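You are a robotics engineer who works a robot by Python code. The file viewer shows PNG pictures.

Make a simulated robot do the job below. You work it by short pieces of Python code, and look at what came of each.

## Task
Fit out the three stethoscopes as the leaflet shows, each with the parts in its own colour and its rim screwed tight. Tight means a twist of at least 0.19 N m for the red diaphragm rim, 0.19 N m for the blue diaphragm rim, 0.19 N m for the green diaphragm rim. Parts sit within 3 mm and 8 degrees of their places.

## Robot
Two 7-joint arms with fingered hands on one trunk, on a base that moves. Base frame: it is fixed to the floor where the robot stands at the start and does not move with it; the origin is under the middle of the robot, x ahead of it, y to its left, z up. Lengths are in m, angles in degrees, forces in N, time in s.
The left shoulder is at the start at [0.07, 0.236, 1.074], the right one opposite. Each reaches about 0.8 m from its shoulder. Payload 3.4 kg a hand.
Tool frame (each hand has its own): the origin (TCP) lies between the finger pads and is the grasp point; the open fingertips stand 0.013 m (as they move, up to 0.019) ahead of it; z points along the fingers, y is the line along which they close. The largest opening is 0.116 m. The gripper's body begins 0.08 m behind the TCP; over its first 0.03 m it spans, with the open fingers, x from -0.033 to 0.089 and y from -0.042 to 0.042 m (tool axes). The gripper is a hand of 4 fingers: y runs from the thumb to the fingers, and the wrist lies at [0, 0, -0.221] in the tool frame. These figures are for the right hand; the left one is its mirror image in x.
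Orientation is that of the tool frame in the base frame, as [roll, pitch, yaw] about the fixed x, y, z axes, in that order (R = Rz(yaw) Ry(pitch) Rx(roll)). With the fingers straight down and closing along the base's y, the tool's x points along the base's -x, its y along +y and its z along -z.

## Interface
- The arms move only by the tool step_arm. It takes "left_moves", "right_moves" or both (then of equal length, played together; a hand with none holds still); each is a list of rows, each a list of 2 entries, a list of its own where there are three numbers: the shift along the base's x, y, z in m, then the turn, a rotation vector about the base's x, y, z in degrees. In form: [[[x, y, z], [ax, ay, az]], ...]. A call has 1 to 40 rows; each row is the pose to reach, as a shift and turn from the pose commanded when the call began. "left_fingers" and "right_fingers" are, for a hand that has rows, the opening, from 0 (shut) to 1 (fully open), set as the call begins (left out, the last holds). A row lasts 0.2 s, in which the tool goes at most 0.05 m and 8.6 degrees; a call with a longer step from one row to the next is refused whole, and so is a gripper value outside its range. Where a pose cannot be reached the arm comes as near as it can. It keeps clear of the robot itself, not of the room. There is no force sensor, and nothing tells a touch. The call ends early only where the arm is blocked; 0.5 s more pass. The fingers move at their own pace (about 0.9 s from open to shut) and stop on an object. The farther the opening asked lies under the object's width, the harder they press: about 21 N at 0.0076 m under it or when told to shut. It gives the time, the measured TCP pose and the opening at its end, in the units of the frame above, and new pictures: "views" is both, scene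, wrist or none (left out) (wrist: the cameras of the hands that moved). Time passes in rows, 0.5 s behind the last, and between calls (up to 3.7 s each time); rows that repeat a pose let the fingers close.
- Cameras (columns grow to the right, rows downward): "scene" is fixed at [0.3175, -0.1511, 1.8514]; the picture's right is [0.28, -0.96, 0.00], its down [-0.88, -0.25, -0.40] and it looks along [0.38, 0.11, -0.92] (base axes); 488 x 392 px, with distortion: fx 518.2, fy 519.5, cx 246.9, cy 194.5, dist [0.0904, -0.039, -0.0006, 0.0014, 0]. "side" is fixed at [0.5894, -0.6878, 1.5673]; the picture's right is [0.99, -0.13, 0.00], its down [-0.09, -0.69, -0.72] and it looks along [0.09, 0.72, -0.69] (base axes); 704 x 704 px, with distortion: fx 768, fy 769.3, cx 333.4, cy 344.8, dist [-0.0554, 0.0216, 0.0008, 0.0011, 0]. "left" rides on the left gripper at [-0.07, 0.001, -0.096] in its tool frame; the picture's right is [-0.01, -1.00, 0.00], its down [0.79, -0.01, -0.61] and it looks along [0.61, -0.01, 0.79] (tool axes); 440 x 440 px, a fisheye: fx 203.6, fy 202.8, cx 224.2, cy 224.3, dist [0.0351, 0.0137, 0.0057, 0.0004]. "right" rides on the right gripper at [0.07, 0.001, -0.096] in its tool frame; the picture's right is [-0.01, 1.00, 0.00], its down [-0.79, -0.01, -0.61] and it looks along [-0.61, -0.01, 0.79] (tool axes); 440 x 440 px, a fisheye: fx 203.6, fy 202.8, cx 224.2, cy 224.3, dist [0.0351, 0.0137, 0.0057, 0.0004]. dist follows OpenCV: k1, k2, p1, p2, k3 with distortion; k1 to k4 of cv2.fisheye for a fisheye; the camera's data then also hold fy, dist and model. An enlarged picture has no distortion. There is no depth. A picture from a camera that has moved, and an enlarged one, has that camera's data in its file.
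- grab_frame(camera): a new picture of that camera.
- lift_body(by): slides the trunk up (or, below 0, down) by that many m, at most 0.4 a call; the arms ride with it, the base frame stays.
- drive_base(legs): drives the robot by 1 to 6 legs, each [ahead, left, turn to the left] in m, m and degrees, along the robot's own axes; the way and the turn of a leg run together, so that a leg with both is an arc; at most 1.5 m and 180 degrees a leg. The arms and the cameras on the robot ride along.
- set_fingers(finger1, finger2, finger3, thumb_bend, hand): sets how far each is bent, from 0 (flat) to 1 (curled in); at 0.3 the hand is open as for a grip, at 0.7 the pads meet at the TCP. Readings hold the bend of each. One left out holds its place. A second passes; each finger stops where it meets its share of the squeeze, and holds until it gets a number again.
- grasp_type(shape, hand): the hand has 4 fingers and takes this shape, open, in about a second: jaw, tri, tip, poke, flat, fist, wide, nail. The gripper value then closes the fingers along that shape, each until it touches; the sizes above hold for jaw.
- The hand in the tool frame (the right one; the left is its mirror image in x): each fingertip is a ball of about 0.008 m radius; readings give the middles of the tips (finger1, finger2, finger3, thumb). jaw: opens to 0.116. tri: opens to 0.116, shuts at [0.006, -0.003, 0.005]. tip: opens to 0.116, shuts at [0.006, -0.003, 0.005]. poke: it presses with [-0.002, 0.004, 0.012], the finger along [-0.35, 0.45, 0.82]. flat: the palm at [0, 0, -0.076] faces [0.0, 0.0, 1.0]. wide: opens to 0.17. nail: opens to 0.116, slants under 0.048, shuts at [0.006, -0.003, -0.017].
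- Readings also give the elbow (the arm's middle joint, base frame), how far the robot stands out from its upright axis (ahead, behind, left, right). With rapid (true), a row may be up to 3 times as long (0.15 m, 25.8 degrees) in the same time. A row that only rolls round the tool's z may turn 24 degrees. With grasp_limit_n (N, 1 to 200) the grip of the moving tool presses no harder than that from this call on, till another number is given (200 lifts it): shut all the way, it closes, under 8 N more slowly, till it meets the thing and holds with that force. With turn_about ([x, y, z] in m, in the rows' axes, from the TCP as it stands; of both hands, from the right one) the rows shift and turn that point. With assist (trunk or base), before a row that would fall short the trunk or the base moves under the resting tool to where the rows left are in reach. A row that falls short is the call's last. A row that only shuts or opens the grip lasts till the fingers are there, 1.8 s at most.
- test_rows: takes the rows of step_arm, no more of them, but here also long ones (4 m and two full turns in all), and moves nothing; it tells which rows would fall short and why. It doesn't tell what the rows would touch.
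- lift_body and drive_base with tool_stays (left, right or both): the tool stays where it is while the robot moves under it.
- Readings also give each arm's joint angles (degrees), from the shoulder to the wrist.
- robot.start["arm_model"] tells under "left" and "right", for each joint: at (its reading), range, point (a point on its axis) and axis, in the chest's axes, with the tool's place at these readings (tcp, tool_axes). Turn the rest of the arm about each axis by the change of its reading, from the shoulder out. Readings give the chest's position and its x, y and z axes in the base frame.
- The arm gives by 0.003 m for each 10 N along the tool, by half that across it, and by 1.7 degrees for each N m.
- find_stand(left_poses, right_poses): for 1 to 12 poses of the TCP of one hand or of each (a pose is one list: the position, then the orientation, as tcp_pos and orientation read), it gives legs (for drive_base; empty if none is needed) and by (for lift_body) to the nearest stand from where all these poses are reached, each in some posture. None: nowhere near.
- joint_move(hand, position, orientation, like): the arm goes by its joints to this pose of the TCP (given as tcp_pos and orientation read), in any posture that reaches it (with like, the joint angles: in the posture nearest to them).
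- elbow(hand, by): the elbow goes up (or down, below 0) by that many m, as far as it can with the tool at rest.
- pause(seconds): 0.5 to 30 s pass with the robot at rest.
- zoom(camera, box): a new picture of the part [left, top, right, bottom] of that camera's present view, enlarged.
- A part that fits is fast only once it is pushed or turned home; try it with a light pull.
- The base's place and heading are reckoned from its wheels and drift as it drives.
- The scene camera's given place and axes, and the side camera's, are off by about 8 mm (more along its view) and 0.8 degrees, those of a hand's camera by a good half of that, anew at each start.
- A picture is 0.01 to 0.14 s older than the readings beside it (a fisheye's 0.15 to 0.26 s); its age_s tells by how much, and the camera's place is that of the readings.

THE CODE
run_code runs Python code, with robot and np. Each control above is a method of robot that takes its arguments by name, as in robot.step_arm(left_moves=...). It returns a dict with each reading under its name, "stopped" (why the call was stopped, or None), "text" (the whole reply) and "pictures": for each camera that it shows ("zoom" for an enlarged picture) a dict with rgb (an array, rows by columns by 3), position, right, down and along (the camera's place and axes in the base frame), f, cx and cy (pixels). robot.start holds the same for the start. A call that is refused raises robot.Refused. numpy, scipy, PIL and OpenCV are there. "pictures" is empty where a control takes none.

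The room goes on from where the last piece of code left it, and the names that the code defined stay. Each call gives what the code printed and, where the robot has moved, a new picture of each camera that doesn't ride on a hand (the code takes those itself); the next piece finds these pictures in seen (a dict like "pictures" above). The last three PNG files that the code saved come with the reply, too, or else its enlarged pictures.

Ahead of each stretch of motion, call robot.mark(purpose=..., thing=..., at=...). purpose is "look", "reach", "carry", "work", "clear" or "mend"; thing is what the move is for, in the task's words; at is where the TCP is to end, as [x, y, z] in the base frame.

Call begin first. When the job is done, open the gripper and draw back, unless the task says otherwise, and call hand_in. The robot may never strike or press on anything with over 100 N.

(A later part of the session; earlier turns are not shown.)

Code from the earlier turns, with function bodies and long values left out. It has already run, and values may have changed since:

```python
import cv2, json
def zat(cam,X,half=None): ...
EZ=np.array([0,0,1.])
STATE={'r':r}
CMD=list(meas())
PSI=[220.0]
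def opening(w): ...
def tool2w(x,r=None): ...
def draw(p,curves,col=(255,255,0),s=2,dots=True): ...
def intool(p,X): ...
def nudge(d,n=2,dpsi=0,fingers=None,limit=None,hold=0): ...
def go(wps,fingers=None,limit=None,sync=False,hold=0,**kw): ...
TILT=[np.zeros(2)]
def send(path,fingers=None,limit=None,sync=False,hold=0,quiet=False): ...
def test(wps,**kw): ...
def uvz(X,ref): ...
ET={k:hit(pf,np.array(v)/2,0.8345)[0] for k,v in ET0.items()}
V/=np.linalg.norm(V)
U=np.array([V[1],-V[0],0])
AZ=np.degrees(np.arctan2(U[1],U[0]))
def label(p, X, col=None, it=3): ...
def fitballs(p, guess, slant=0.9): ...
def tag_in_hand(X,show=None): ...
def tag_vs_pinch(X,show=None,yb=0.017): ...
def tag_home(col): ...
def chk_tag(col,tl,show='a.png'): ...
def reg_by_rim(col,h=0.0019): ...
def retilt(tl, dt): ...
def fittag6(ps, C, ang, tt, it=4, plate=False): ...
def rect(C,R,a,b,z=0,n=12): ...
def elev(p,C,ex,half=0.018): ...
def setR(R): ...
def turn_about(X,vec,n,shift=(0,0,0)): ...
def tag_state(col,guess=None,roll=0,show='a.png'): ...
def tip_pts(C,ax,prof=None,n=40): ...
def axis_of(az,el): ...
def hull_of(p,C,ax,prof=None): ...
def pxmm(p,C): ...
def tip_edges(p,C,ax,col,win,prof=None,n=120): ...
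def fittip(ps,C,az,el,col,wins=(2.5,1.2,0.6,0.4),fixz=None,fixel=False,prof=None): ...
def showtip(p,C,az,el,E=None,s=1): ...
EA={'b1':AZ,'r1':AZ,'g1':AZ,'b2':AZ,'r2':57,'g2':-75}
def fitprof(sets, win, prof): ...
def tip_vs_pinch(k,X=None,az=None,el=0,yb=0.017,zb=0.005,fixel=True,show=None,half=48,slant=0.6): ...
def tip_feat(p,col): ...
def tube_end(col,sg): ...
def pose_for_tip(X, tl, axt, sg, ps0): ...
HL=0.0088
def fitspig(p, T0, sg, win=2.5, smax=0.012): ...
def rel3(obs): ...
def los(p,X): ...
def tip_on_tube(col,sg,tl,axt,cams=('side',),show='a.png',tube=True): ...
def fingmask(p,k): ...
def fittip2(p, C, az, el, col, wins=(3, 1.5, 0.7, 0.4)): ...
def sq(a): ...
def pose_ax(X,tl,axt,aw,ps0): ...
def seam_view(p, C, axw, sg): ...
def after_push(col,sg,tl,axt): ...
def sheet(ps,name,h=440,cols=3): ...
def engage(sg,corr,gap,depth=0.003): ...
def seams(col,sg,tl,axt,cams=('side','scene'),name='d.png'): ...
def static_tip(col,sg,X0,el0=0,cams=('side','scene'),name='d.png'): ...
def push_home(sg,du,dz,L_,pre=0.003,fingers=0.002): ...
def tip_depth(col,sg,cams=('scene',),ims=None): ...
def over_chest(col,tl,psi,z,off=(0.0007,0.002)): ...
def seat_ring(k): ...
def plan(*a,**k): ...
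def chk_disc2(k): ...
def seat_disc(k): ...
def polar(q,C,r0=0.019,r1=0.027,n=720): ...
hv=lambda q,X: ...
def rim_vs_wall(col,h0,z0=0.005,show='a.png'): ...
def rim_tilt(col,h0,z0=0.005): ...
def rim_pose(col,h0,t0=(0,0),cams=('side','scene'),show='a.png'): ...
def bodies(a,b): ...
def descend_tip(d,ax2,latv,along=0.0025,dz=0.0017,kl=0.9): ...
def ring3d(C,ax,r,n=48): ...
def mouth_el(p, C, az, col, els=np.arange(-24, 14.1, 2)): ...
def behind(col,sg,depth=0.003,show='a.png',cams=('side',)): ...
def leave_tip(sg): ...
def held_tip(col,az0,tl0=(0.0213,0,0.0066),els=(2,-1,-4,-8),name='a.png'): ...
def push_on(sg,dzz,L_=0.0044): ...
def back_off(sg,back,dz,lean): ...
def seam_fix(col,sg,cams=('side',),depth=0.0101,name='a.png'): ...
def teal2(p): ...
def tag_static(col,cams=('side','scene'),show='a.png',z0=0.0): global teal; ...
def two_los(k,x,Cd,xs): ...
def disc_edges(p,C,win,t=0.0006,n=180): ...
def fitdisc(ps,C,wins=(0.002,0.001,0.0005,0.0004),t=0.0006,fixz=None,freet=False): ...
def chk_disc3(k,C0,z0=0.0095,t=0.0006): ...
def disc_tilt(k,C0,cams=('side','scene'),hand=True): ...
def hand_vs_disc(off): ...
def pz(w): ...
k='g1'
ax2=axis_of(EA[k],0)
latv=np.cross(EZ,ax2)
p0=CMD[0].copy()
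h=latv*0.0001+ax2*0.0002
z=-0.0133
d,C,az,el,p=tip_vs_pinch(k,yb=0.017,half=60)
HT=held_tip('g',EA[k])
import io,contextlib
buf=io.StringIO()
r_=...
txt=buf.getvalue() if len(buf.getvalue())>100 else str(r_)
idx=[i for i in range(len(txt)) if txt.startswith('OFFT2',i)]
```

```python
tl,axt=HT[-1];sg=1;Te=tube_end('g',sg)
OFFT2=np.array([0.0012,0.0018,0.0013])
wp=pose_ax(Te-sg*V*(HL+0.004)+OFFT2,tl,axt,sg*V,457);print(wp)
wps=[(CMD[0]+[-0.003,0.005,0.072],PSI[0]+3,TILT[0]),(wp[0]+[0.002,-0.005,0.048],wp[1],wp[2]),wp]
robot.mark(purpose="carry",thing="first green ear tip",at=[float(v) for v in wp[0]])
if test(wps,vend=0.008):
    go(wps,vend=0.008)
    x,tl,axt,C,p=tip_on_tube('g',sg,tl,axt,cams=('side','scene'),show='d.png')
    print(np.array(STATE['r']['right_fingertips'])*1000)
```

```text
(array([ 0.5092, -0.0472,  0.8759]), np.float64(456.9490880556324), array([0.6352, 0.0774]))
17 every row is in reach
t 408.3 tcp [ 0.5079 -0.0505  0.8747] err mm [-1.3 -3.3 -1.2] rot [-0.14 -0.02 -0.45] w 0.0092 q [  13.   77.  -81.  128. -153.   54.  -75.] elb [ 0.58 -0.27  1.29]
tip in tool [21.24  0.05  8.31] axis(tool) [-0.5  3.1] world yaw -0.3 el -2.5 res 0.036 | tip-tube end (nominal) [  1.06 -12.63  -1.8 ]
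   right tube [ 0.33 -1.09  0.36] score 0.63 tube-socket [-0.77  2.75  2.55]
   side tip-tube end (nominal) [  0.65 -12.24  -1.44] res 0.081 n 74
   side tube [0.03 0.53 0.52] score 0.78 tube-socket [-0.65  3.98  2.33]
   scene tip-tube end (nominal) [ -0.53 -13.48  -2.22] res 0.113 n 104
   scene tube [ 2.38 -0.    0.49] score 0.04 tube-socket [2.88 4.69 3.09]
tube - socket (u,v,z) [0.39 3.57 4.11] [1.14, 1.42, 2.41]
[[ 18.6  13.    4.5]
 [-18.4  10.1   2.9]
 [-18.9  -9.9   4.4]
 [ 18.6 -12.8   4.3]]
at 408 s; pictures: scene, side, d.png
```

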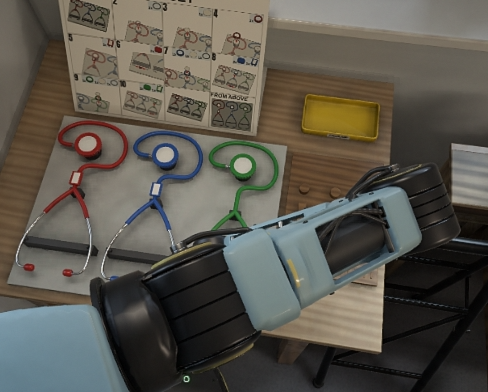

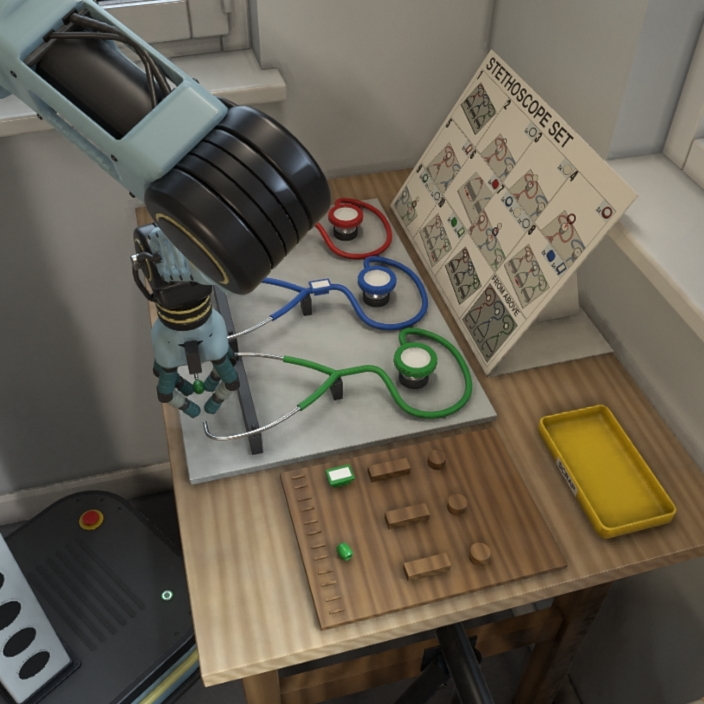

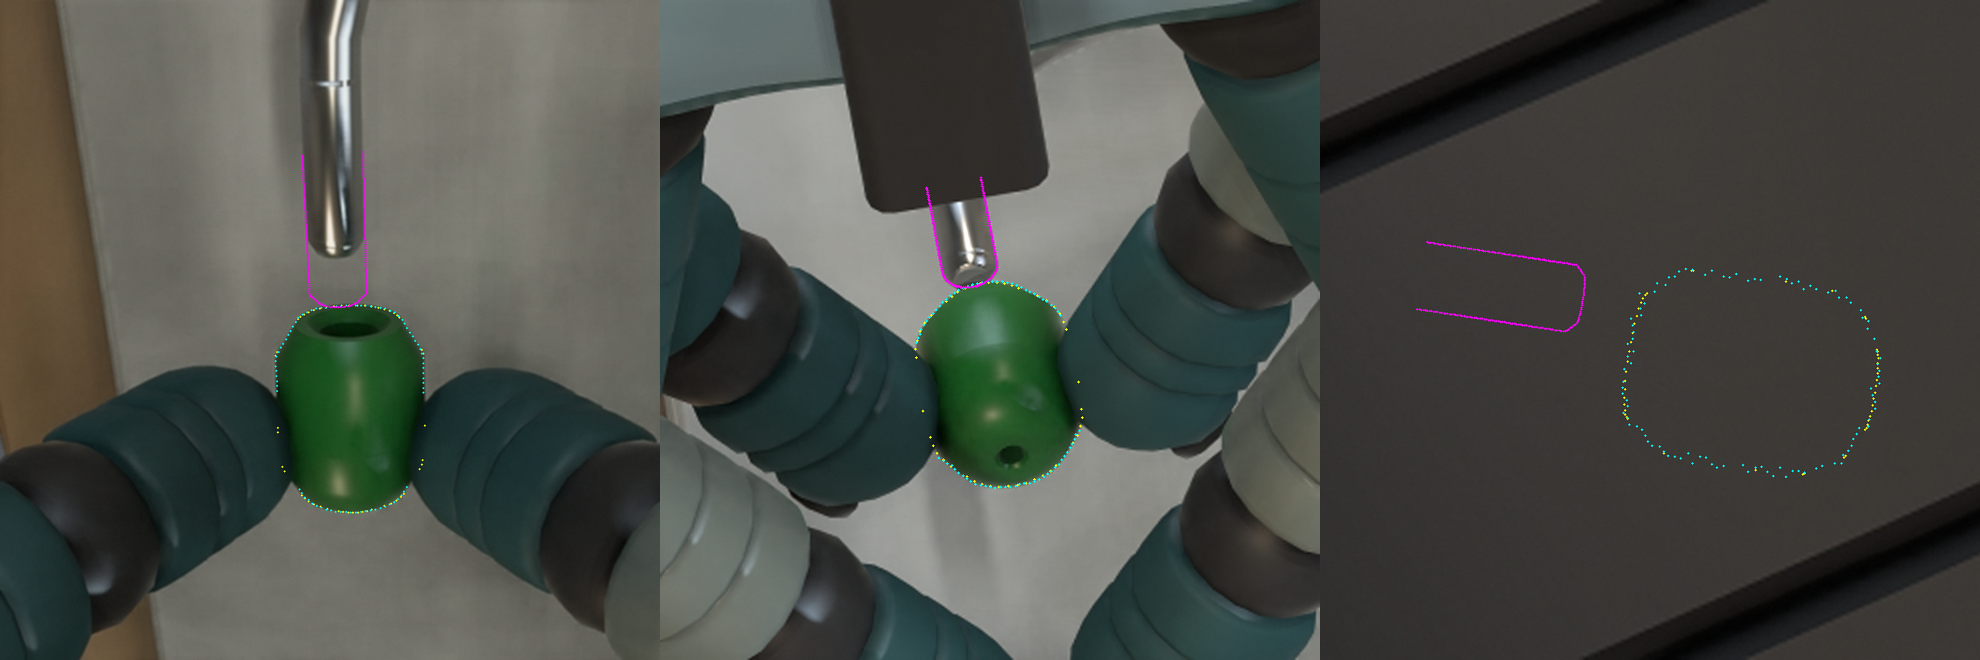

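```python
HT=held_tip('g',AZ+90,tl,els=(3,0,-3,-6),name='b.png')
tl,axt=HT[0]
x,tl,axt,C,p=tip_on_tube('g',sg,tl,axt,cams=('side',),show='d.png')
```

```text
3 [21.53  0.12  7.57] 97.2 0.037
0 [21.52  0.12  7.62] 97.2 0.021
-3 [21.51  0.12  7.72] 97.2 0.03
-6 [21.52  0.12  7.78] 97.4 0.055
[[ 18.6  13.    4.5]
 [-18.4  10.1   2.9]
 [-18.9  -9.9   4.4]
 [ 18.6 -12.8   4.3]]
tip in tool [21.21  0.09  8.37] axis(tool) [-1.1  2.4] world yaw 0.4 el -1.8 res 0.035 | tip-tube end (nominal) [  1.09 -12.65  -1.87]
   right tube [ 0.3   2.45 -0.76] score 0.64 tube-socket [-0.73  6.3   1.38]
   side tip-tube end (nominal) [  0.65 -12.22  -1.46] res 0.055 n 74
   side tube [0.03 0.53 0.52] score 0.78 tube-socket [-0.56  3.95  2.25]
tube - socket (u,v,z) [-0.66  5.95  0.23] [0.11, 0.11]
at 408 s; pictures: b.png, d.png
```

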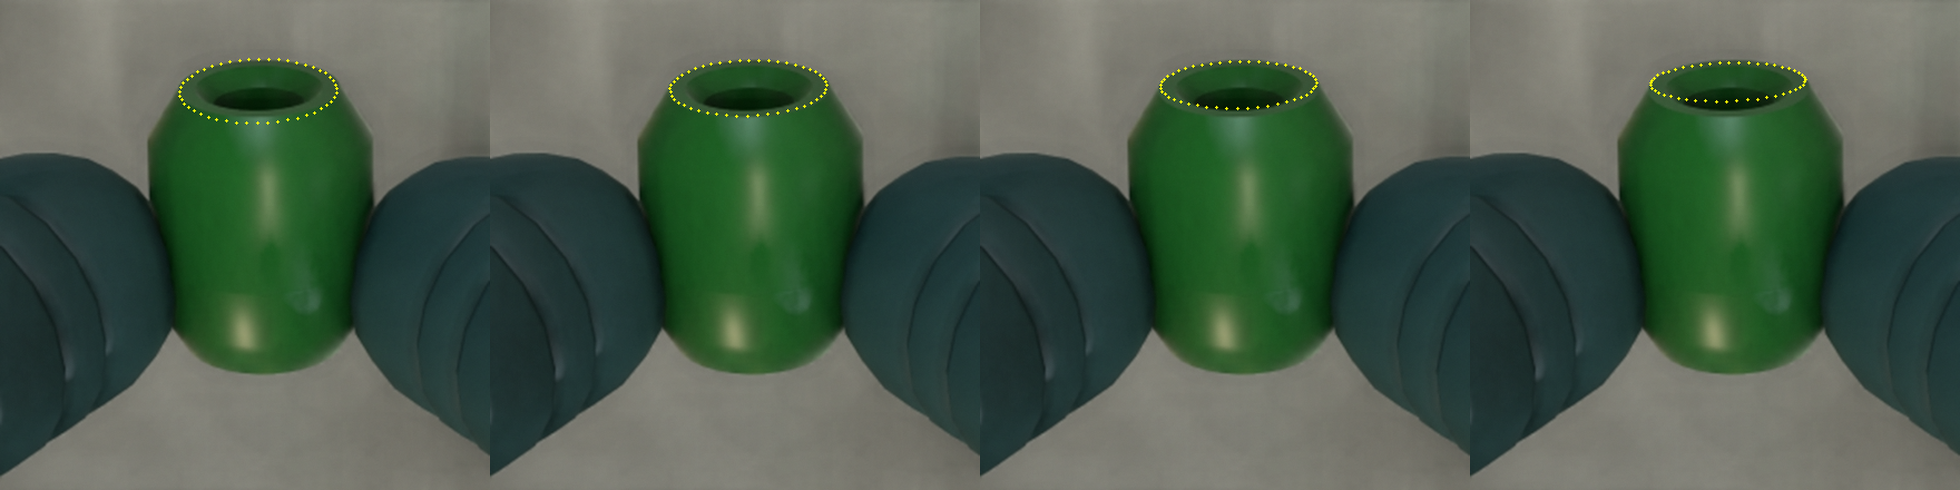

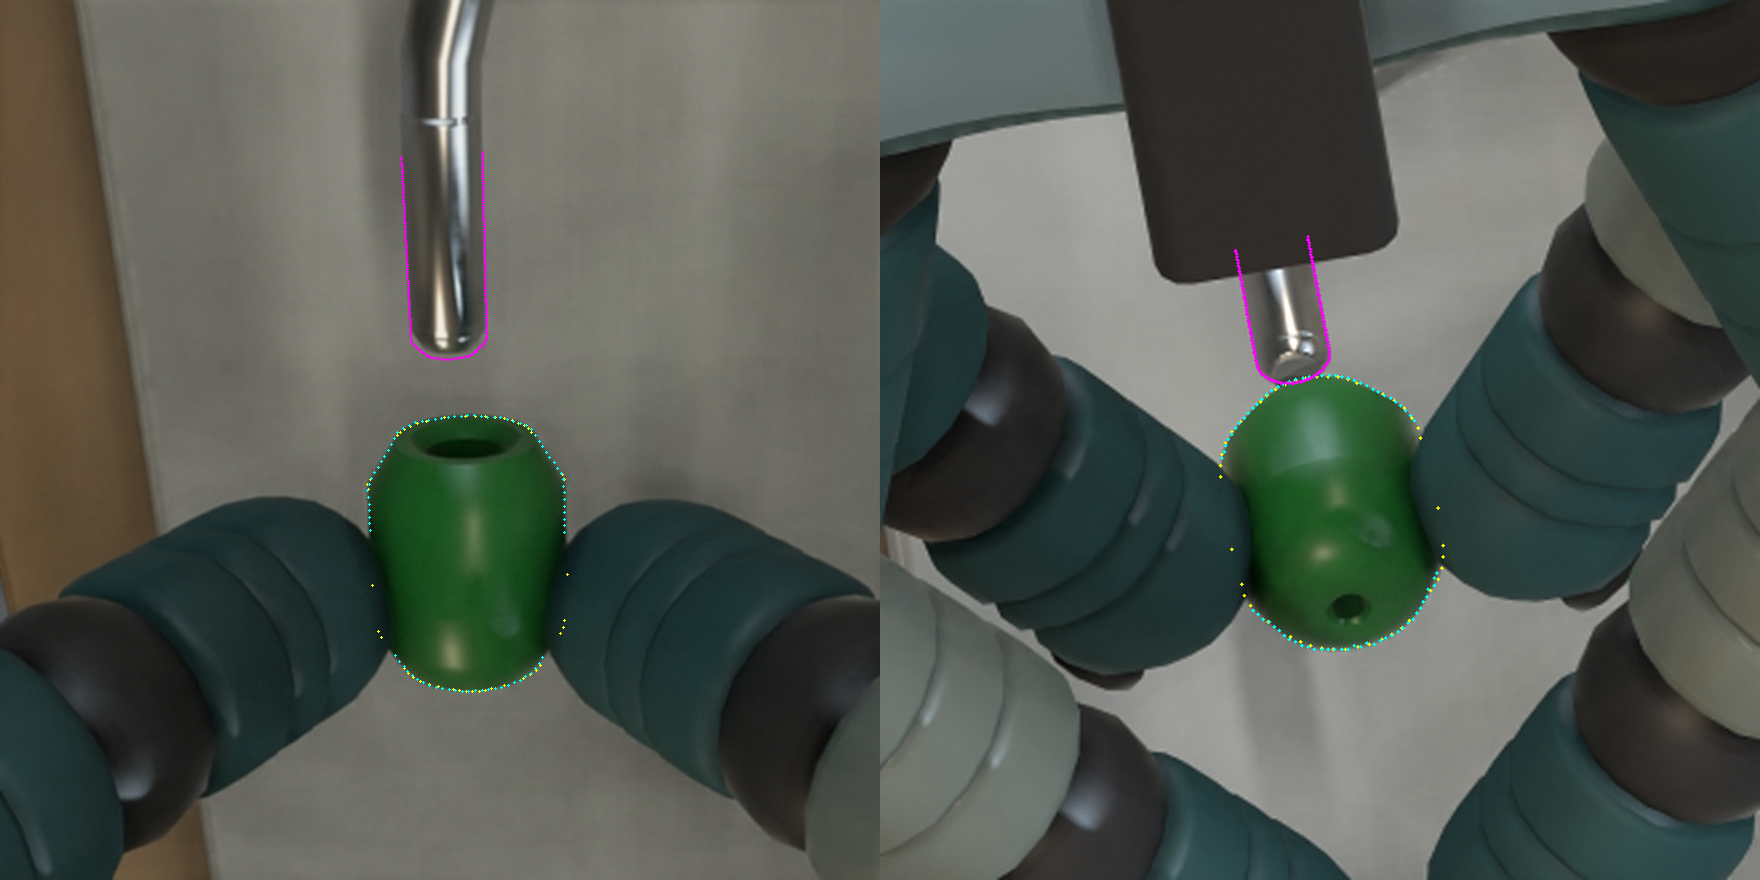

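```python
robot.mark(purpose="work",thing="first green ear tip",at=[float(v) for v in CMD[0]+V*0.012])
engage(1,-U*0.0007+EZ*0.0004,0.0060,0.0017)
tl,axt,C,p=seams('g',1,tl,axt,cams=('side',))
print(np.array(STATE['r']['right_fingertips'])*1000)
HT=held_tip('g',AZ+90,tl,els=(4,1,-2,-6))
```

```text
t 409.5 tcp [ 0.5054 -0.0426  0.8745] err mm [-2.1 -2.9 -1.8] rot [-0.15  0.08 -0.45] w 0.0092 q [  14.   75.  -81.  128. -153.   56.  -75.] elb [ 0.58 -0.27  1.29]
tip in tool [20.47  0.15  8.2 ] axis(tool) [ 0.1 25.2] world yaw -0.9 el -25.6 res 0.084 | tip-tube end (nominal) [-0.65 -8.01 -2.14]
   side [-0.32 -7.73 -1.87] res 0.066 n 48
right seen along = along -0.26*dz ; seen u = u -0.02*dz
side seen along = along +0.97*dz ; seen u = u +0.00*dz
[[ 18.6  13.    4.5]
 [-18.4  10.1   2.9]
 [-18.9  -9.9   4.4]
 [ 18.6 -12.8   4.3]]
4 [20.78  0.17  7.59] 96.4 0.036
1 [20.68  0.16  7.8 ] 96.4 0.038
-2 [20.55  0.16  8.05] 96.4 0.04
-6 [20.42  0.2   8.36] 97.4 0.049
[[ 18.6  13.    4.5]
 [-18.4  10.1   2.9]
 [-18.9  -9.9   4.4]
 [ 18.6 -12.8   4.3]]
at 409 s; pictures: scene, side, d.png, a.png
```

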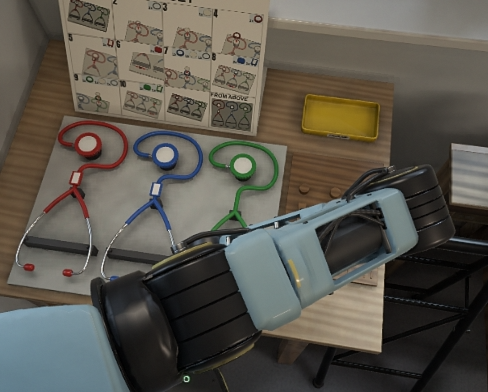

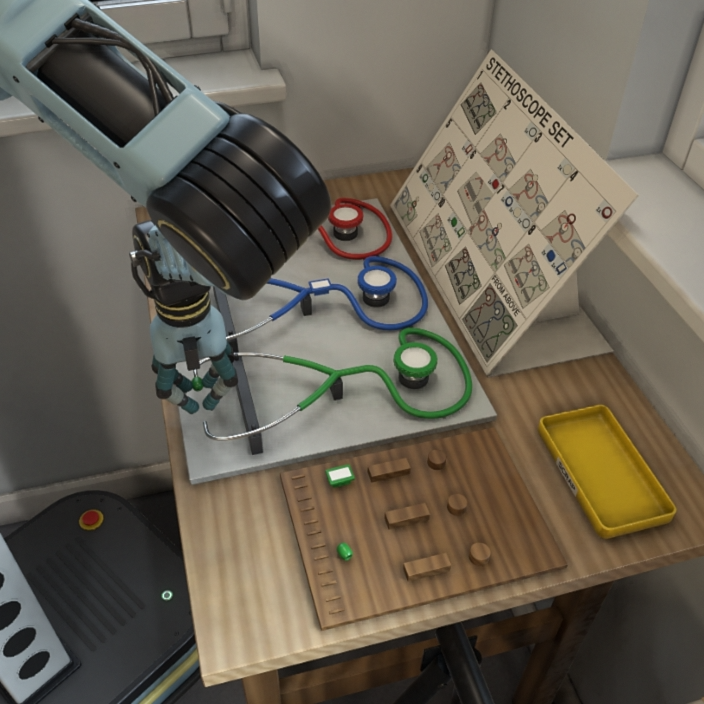

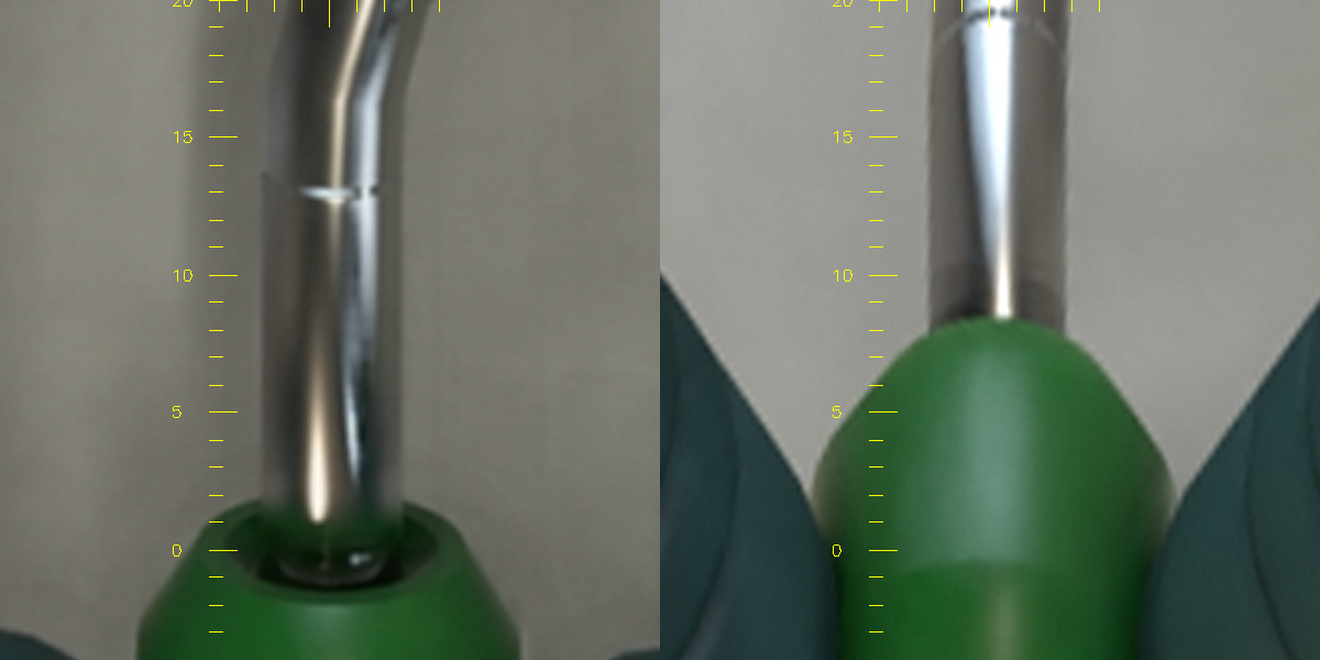

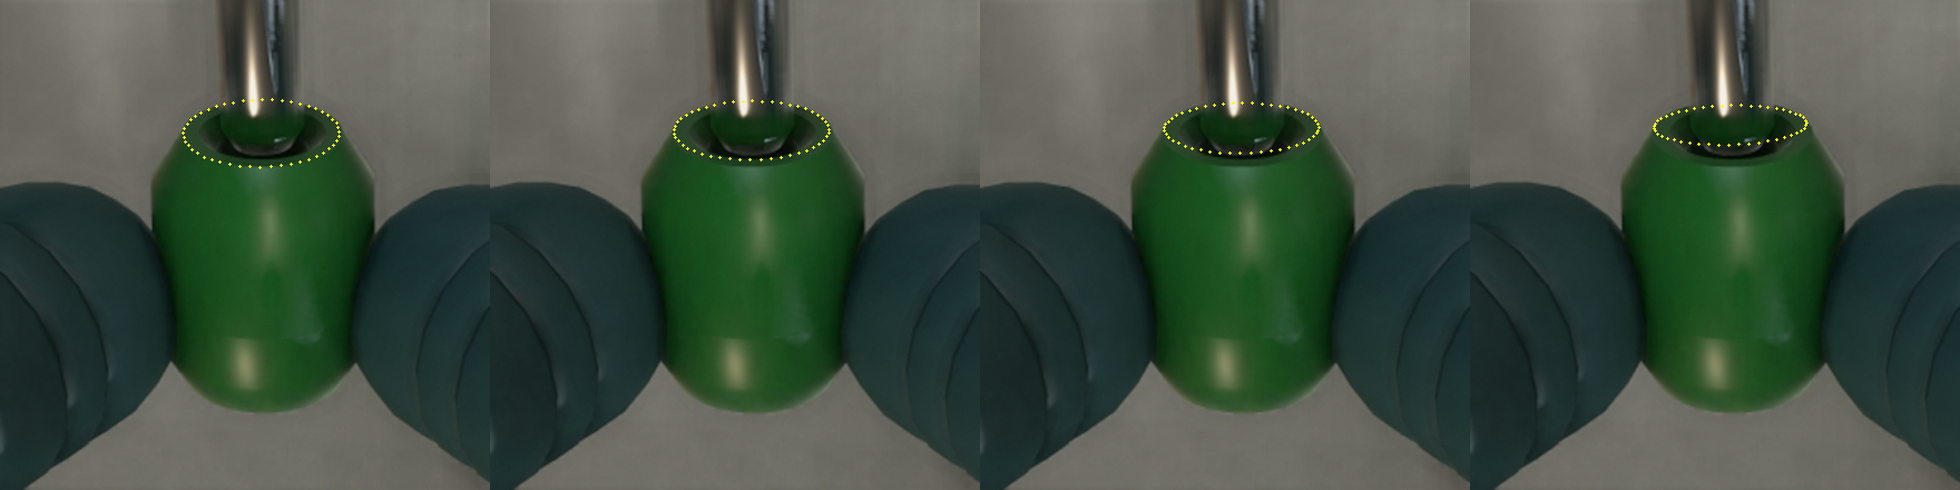

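```python
def seams2(col,sg,tl,el,az=None,cams=('side',),name='d.png'):
    az=AZ+90*sg if az is None else az
    p=zat('right',tool2w(tl)[0]+sg*V*0.008,44);C,az,el,e,E=fittip([p],tool2w(tl)[0],az,el,col,wins=(2,1,0.5,0.4),fixel=True);ax=axis_of(az,el)
    print('tool',(intool(p,C)*1000).round(2),'yaw %.1f res %.3f'%((az-AZ-90*sg+180)%360-180,e),uvz(C,tube_end(col,sg)).round(2))
    ims=[seam_view(p,C,ax,sg)];L=[los(p,C+ax*0.02)]
    for cam in cams:
        q=zat(cam,C+sg*V*0.012,{'side':20,'scene':15}[cam]);Cq,_,_,e,E=fittip2(q,C,az,el,col);ims.append(seam_view(q,Cq,ax,sg));L.append(los(q,C));print('  ',cam,uvz(Cq,tube_end(col,sg)).round(2),'res %.3f n %d'%(e,len(E)))
    for d_,c in zip(L,('right',)+tuple(cams)): print(c,'seen along = along %+.2f*dz ; seen u = u %+.2f*dz'%(-sg*(d_@V)/d_[2],-(d_@U)/d_[2]))
    for im in ims:
        for j in range(-4,5): cv2.line(im,(int(299.5+j*25),0),(int(299.5+j*25),24 if j==0 else 10),(255,255,0),1)
    sheet(ims,name,660,len(ims));return intool(p,C),C,p
tl,C,p=seams2('g',1,HT[1][0],2.0)
```

```text
tool [20.64  0.19  7.76] yaw -0.9 res 0.043 [-0.6  -7.84 -1.7 ]
   side [-0.21 -7.07 -0.96] res 0.049 n 75
right seen along = along -0.27*dz ; seen u = u -0.02*dz
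side seen along = along +0.97*dz ; seen u = u +0.01*dz
at 409 s; pictures: d.png
```

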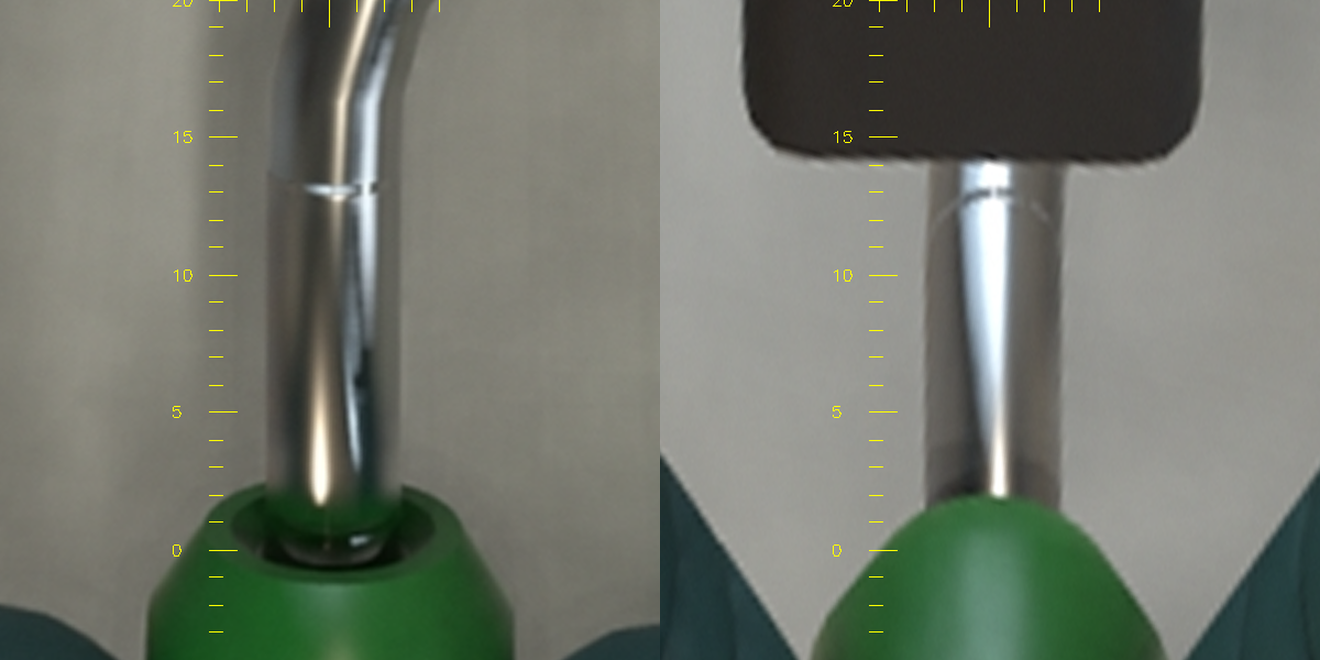

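```python
push_on(1,U*0.0002+EZ*0.0005,0.0049)
print(np.array(STATE['r']['right_fingertips'])*1000)
tl,C,p=seams2('g',1,np.array([0.0182,0,0.0085]),0.0)
HT=held_tip('g',AZ+90,tl,els=(6,3,0,-4))
```

```text
t 410.8 tcp [ 0.5063 -0.0375  0.8753] err mm [-0.8 -2.7 -1.5] rot [-0.15  0.08 -0.45] w 0.0092 q [  14.   75.  -81.  128. -152.   56.  -75.] elb [ 0.58 -0.27  1.28]
[[ 19.3  12.9   4.2]
 [-18.4  10.1   2.9]
 [-18.9  -9.9   4.4]
 [ 18.6 -12.8   4.3]]
tool [14.89  0.1   9.69] yaw 1.0 res 0.074 [ 0.48 -6.68 -1.53]
   side [ 0.04 -6.37 -1.23] res 0.087 n 81
right seen along = along -0.31*dz ; seen u = u -0.03*dz
side seen along = along +0.97*dz ; seen u = u +0.01*dz
6 [15.7   0.15  8.08] 97.9 0.028
3 [15.4   0.14  8.64] 98.2 0.036
0 [15.22  0.13  8.98] 98.1 0.041
-4 [14.98  0.16  9.41] 98.6 0.058
[[ 19.3  12.9   4.2]
 [-18.4  10.1   2.9]
 [-18.9  -9.9   4.4]
 [ 18.6 -12.8   4.3]]
at 411 s; pictures: scene, side, d.png, a.png
```

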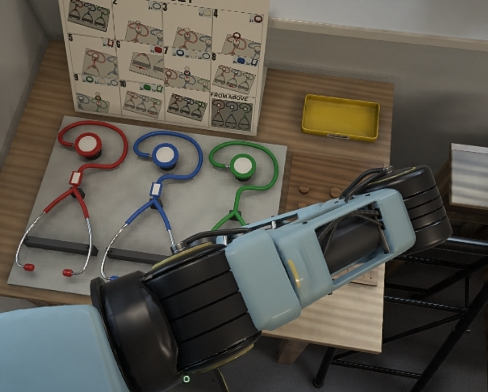

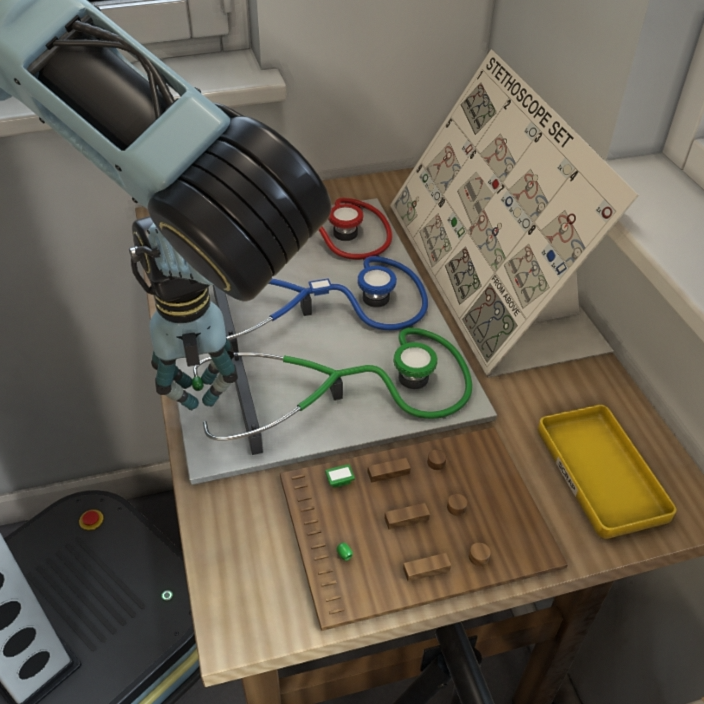

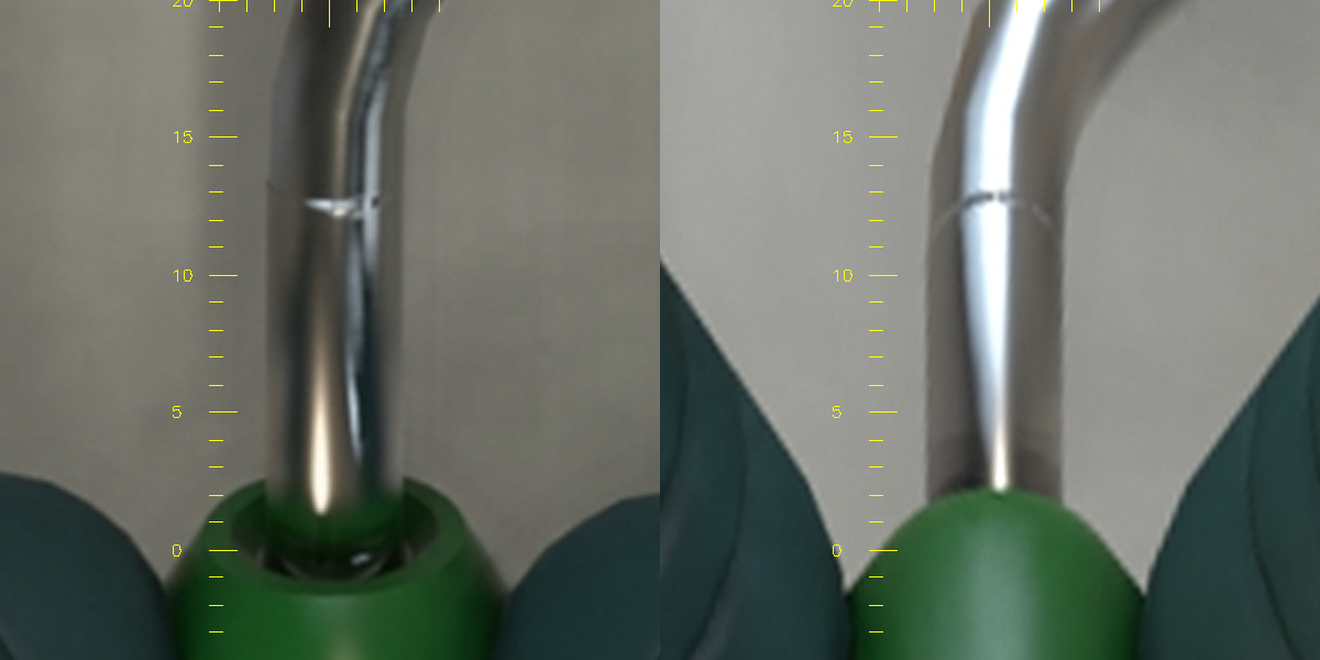

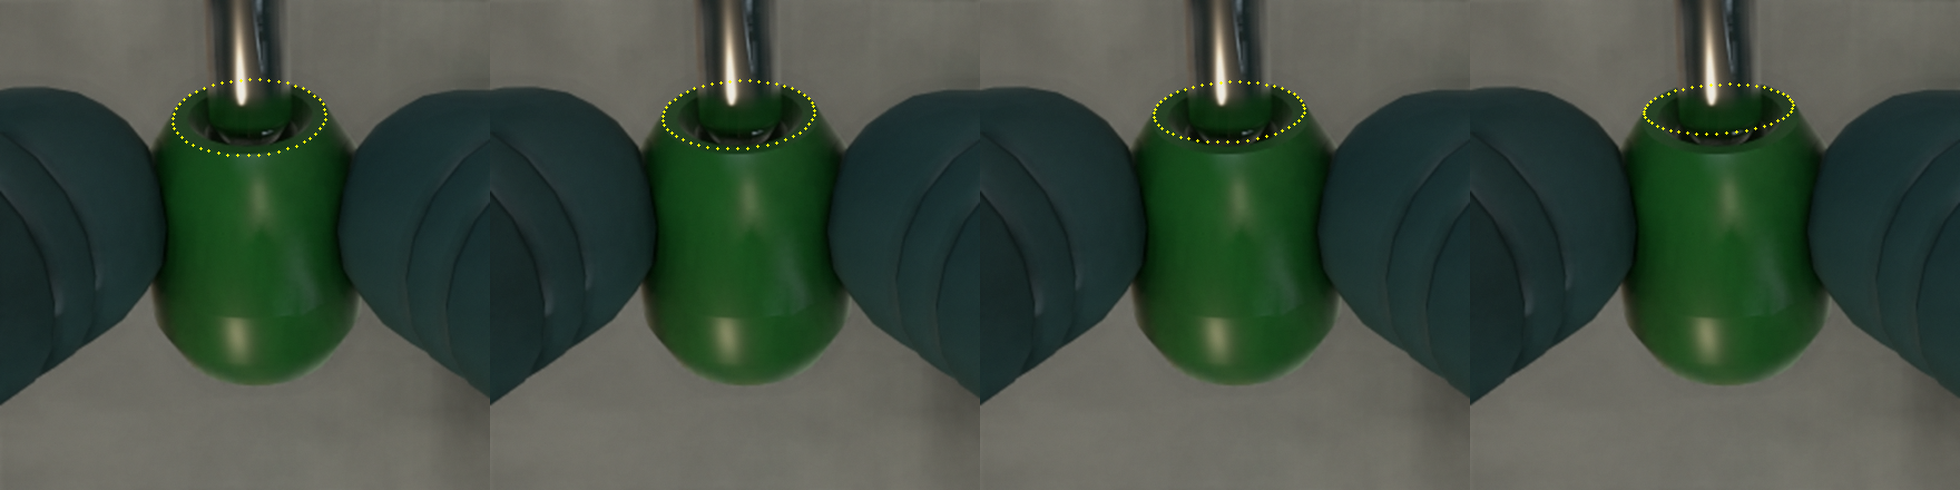

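```python
for n_ in ('PROF','TIP','TIPP','SPIG','HL'):
    if n_ in globals(): print(n_,np.round(np.array(globals()[n_])*1000,2).tolist())
i0=txt.find('## 191');print(txt[i0:i0+3800])
```

```text
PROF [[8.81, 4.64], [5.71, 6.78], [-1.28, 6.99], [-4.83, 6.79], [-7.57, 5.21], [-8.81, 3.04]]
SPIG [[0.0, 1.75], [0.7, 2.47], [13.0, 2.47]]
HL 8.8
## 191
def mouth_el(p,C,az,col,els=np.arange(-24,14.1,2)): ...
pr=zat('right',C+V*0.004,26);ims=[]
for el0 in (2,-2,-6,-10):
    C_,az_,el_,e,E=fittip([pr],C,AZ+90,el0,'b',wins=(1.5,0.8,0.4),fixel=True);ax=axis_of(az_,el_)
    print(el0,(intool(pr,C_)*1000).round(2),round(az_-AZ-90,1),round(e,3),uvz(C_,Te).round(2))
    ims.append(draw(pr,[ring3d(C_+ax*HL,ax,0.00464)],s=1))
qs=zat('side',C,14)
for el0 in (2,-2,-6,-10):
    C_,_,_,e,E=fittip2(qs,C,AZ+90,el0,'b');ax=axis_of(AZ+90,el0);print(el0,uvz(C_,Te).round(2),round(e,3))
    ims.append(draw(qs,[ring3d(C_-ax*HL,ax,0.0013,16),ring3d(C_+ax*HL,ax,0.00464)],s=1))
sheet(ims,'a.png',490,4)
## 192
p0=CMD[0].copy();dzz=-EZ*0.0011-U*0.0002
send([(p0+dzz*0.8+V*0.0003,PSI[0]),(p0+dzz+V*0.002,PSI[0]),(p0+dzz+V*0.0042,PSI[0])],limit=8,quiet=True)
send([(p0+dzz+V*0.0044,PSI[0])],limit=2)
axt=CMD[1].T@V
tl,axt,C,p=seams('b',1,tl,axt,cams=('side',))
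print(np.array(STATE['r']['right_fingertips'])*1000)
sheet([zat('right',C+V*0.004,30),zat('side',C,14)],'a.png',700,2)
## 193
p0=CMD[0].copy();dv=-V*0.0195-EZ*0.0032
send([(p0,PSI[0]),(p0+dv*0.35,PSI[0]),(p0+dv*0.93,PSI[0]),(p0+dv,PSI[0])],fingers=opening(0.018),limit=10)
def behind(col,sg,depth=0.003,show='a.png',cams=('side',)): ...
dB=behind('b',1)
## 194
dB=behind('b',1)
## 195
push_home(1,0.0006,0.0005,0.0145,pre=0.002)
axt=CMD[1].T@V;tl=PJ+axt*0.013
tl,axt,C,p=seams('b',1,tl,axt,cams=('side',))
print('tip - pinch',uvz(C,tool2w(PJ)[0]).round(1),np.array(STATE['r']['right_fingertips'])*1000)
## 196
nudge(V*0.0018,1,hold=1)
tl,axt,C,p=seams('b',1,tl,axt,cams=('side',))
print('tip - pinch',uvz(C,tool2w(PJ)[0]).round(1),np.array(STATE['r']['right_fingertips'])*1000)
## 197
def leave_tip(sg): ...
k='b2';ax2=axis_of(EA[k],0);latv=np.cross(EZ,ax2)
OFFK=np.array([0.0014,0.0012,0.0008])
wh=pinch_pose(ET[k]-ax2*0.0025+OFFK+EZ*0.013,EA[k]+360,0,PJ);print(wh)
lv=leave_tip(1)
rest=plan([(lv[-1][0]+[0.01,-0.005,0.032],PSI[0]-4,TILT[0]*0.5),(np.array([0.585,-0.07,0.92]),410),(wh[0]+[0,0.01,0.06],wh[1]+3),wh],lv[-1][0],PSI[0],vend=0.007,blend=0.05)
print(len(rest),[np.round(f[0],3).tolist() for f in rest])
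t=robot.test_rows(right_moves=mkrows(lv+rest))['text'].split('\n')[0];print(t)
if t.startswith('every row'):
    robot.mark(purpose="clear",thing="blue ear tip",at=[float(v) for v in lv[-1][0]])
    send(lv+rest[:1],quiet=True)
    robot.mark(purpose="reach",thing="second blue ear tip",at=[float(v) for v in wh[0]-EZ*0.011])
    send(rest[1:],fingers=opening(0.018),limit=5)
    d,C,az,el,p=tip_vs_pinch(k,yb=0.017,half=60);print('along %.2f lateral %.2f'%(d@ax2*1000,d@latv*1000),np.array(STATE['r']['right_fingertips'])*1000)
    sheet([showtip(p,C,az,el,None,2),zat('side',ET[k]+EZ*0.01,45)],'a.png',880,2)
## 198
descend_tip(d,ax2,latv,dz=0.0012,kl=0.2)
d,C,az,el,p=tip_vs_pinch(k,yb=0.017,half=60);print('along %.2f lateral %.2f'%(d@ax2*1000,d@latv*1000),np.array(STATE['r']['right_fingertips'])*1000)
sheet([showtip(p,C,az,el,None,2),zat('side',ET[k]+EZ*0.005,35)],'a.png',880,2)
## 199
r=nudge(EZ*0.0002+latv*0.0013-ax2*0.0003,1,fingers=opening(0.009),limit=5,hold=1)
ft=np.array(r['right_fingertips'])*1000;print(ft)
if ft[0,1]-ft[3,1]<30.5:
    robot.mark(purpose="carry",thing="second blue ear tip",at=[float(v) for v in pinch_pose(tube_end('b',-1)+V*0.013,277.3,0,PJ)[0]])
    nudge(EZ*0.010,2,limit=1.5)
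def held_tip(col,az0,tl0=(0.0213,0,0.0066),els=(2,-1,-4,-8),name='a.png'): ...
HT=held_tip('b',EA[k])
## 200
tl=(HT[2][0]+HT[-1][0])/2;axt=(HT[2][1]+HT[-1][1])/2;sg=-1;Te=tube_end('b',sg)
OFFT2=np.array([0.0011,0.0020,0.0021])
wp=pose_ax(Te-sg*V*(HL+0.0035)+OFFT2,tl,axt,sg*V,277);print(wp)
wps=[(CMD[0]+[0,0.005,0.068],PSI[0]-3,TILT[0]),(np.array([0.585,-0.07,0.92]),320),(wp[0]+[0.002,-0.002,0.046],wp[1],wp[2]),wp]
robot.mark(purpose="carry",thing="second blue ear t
at 411 s; pictures: none, as the robot has not moved
```

```python
import re
blocks=re.split(r'(?m)^## ',txt)
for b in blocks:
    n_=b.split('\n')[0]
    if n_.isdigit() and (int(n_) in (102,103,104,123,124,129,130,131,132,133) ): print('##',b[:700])
Tm=(tube_end('g',1)+tube_end('g',-1))/2
Xb=Tm+U*0.055;Xb[2]=0.865
ps=zat('side',Xb,70);pr=robot.grab_frame(camera='right')['pictures']['right']
def barlines(u0,u1,z): return [np.array([Tm*[1,1,0]+U*u+V*v+EZ*z for v in np.linspace(-0.075,0.075,31)]) for u in (u0,u1)]
pr2=zat('right',Xb+V*0.03,110)
sheet([draw(ps,barlines(0.0475,0.0625,0.865),s=1),draw(pr2,barlines(0.0475,0.0625,0.865),s=1)],'a.png',900,2)
```

```text
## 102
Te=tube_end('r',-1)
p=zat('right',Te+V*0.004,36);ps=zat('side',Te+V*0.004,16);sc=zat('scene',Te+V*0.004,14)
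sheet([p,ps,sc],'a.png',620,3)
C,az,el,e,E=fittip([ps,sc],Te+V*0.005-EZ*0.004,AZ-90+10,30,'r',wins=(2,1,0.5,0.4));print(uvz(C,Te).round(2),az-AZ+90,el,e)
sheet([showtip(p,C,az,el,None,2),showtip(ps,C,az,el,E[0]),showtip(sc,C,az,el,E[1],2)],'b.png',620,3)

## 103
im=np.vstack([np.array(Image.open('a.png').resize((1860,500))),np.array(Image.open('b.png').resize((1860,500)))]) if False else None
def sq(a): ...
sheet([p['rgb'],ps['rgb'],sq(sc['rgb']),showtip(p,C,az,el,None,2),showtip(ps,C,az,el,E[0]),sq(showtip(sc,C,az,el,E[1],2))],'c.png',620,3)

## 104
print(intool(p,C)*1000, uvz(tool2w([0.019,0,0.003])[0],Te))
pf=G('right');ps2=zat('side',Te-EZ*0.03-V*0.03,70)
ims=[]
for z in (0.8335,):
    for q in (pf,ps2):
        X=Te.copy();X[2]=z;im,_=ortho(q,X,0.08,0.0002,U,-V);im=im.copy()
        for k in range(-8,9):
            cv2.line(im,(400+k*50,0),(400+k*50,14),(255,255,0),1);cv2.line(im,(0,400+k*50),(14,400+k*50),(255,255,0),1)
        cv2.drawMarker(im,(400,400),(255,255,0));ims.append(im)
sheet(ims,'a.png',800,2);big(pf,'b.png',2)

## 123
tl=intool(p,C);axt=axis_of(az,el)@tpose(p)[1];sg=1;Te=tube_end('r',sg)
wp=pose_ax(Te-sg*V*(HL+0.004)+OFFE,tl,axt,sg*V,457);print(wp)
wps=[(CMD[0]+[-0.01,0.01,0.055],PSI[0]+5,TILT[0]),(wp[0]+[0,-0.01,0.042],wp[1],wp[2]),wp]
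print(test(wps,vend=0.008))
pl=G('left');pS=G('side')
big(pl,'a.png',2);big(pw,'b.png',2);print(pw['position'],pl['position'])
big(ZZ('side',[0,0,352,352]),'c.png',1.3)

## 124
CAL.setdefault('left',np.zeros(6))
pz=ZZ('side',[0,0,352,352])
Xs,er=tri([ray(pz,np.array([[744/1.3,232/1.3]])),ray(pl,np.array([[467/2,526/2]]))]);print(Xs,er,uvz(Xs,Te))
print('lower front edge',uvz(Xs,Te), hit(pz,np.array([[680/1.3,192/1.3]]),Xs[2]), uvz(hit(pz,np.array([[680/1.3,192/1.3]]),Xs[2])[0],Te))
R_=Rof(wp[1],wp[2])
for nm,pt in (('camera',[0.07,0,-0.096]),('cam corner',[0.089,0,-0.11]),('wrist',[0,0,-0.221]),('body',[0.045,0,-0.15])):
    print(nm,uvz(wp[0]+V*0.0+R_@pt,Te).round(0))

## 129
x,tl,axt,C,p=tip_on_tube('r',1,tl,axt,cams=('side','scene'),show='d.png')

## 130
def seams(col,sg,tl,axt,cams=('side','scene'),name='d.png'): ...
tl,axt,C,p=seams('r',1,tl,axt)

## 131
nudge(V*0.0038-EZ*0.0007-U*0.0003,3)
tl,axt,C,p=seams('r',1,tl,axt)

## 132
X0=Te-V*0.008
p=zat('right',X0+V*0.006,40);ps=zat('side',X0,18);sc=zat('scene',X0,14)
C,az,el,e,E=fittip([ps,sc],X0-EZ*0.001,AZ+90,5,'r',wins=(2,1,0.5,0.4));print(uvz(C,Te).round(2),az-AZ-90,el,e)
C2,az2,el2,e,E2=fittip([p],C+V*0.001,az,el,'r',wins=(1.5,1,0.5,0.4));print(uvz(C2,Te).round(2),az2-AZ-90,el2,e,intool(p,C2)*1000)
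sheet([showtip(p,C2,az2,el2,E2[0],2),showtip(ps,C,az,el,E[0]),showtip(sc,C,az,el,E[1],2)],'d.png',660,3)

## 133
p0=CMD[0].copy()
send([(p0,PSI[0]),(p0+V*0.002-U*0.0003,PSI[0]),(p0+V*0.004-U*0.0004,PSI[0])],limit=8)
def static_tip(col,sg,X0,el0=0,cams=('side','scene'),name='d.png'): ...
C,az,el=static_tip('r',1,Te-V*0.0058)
at 411 s; pictures: a.png
```

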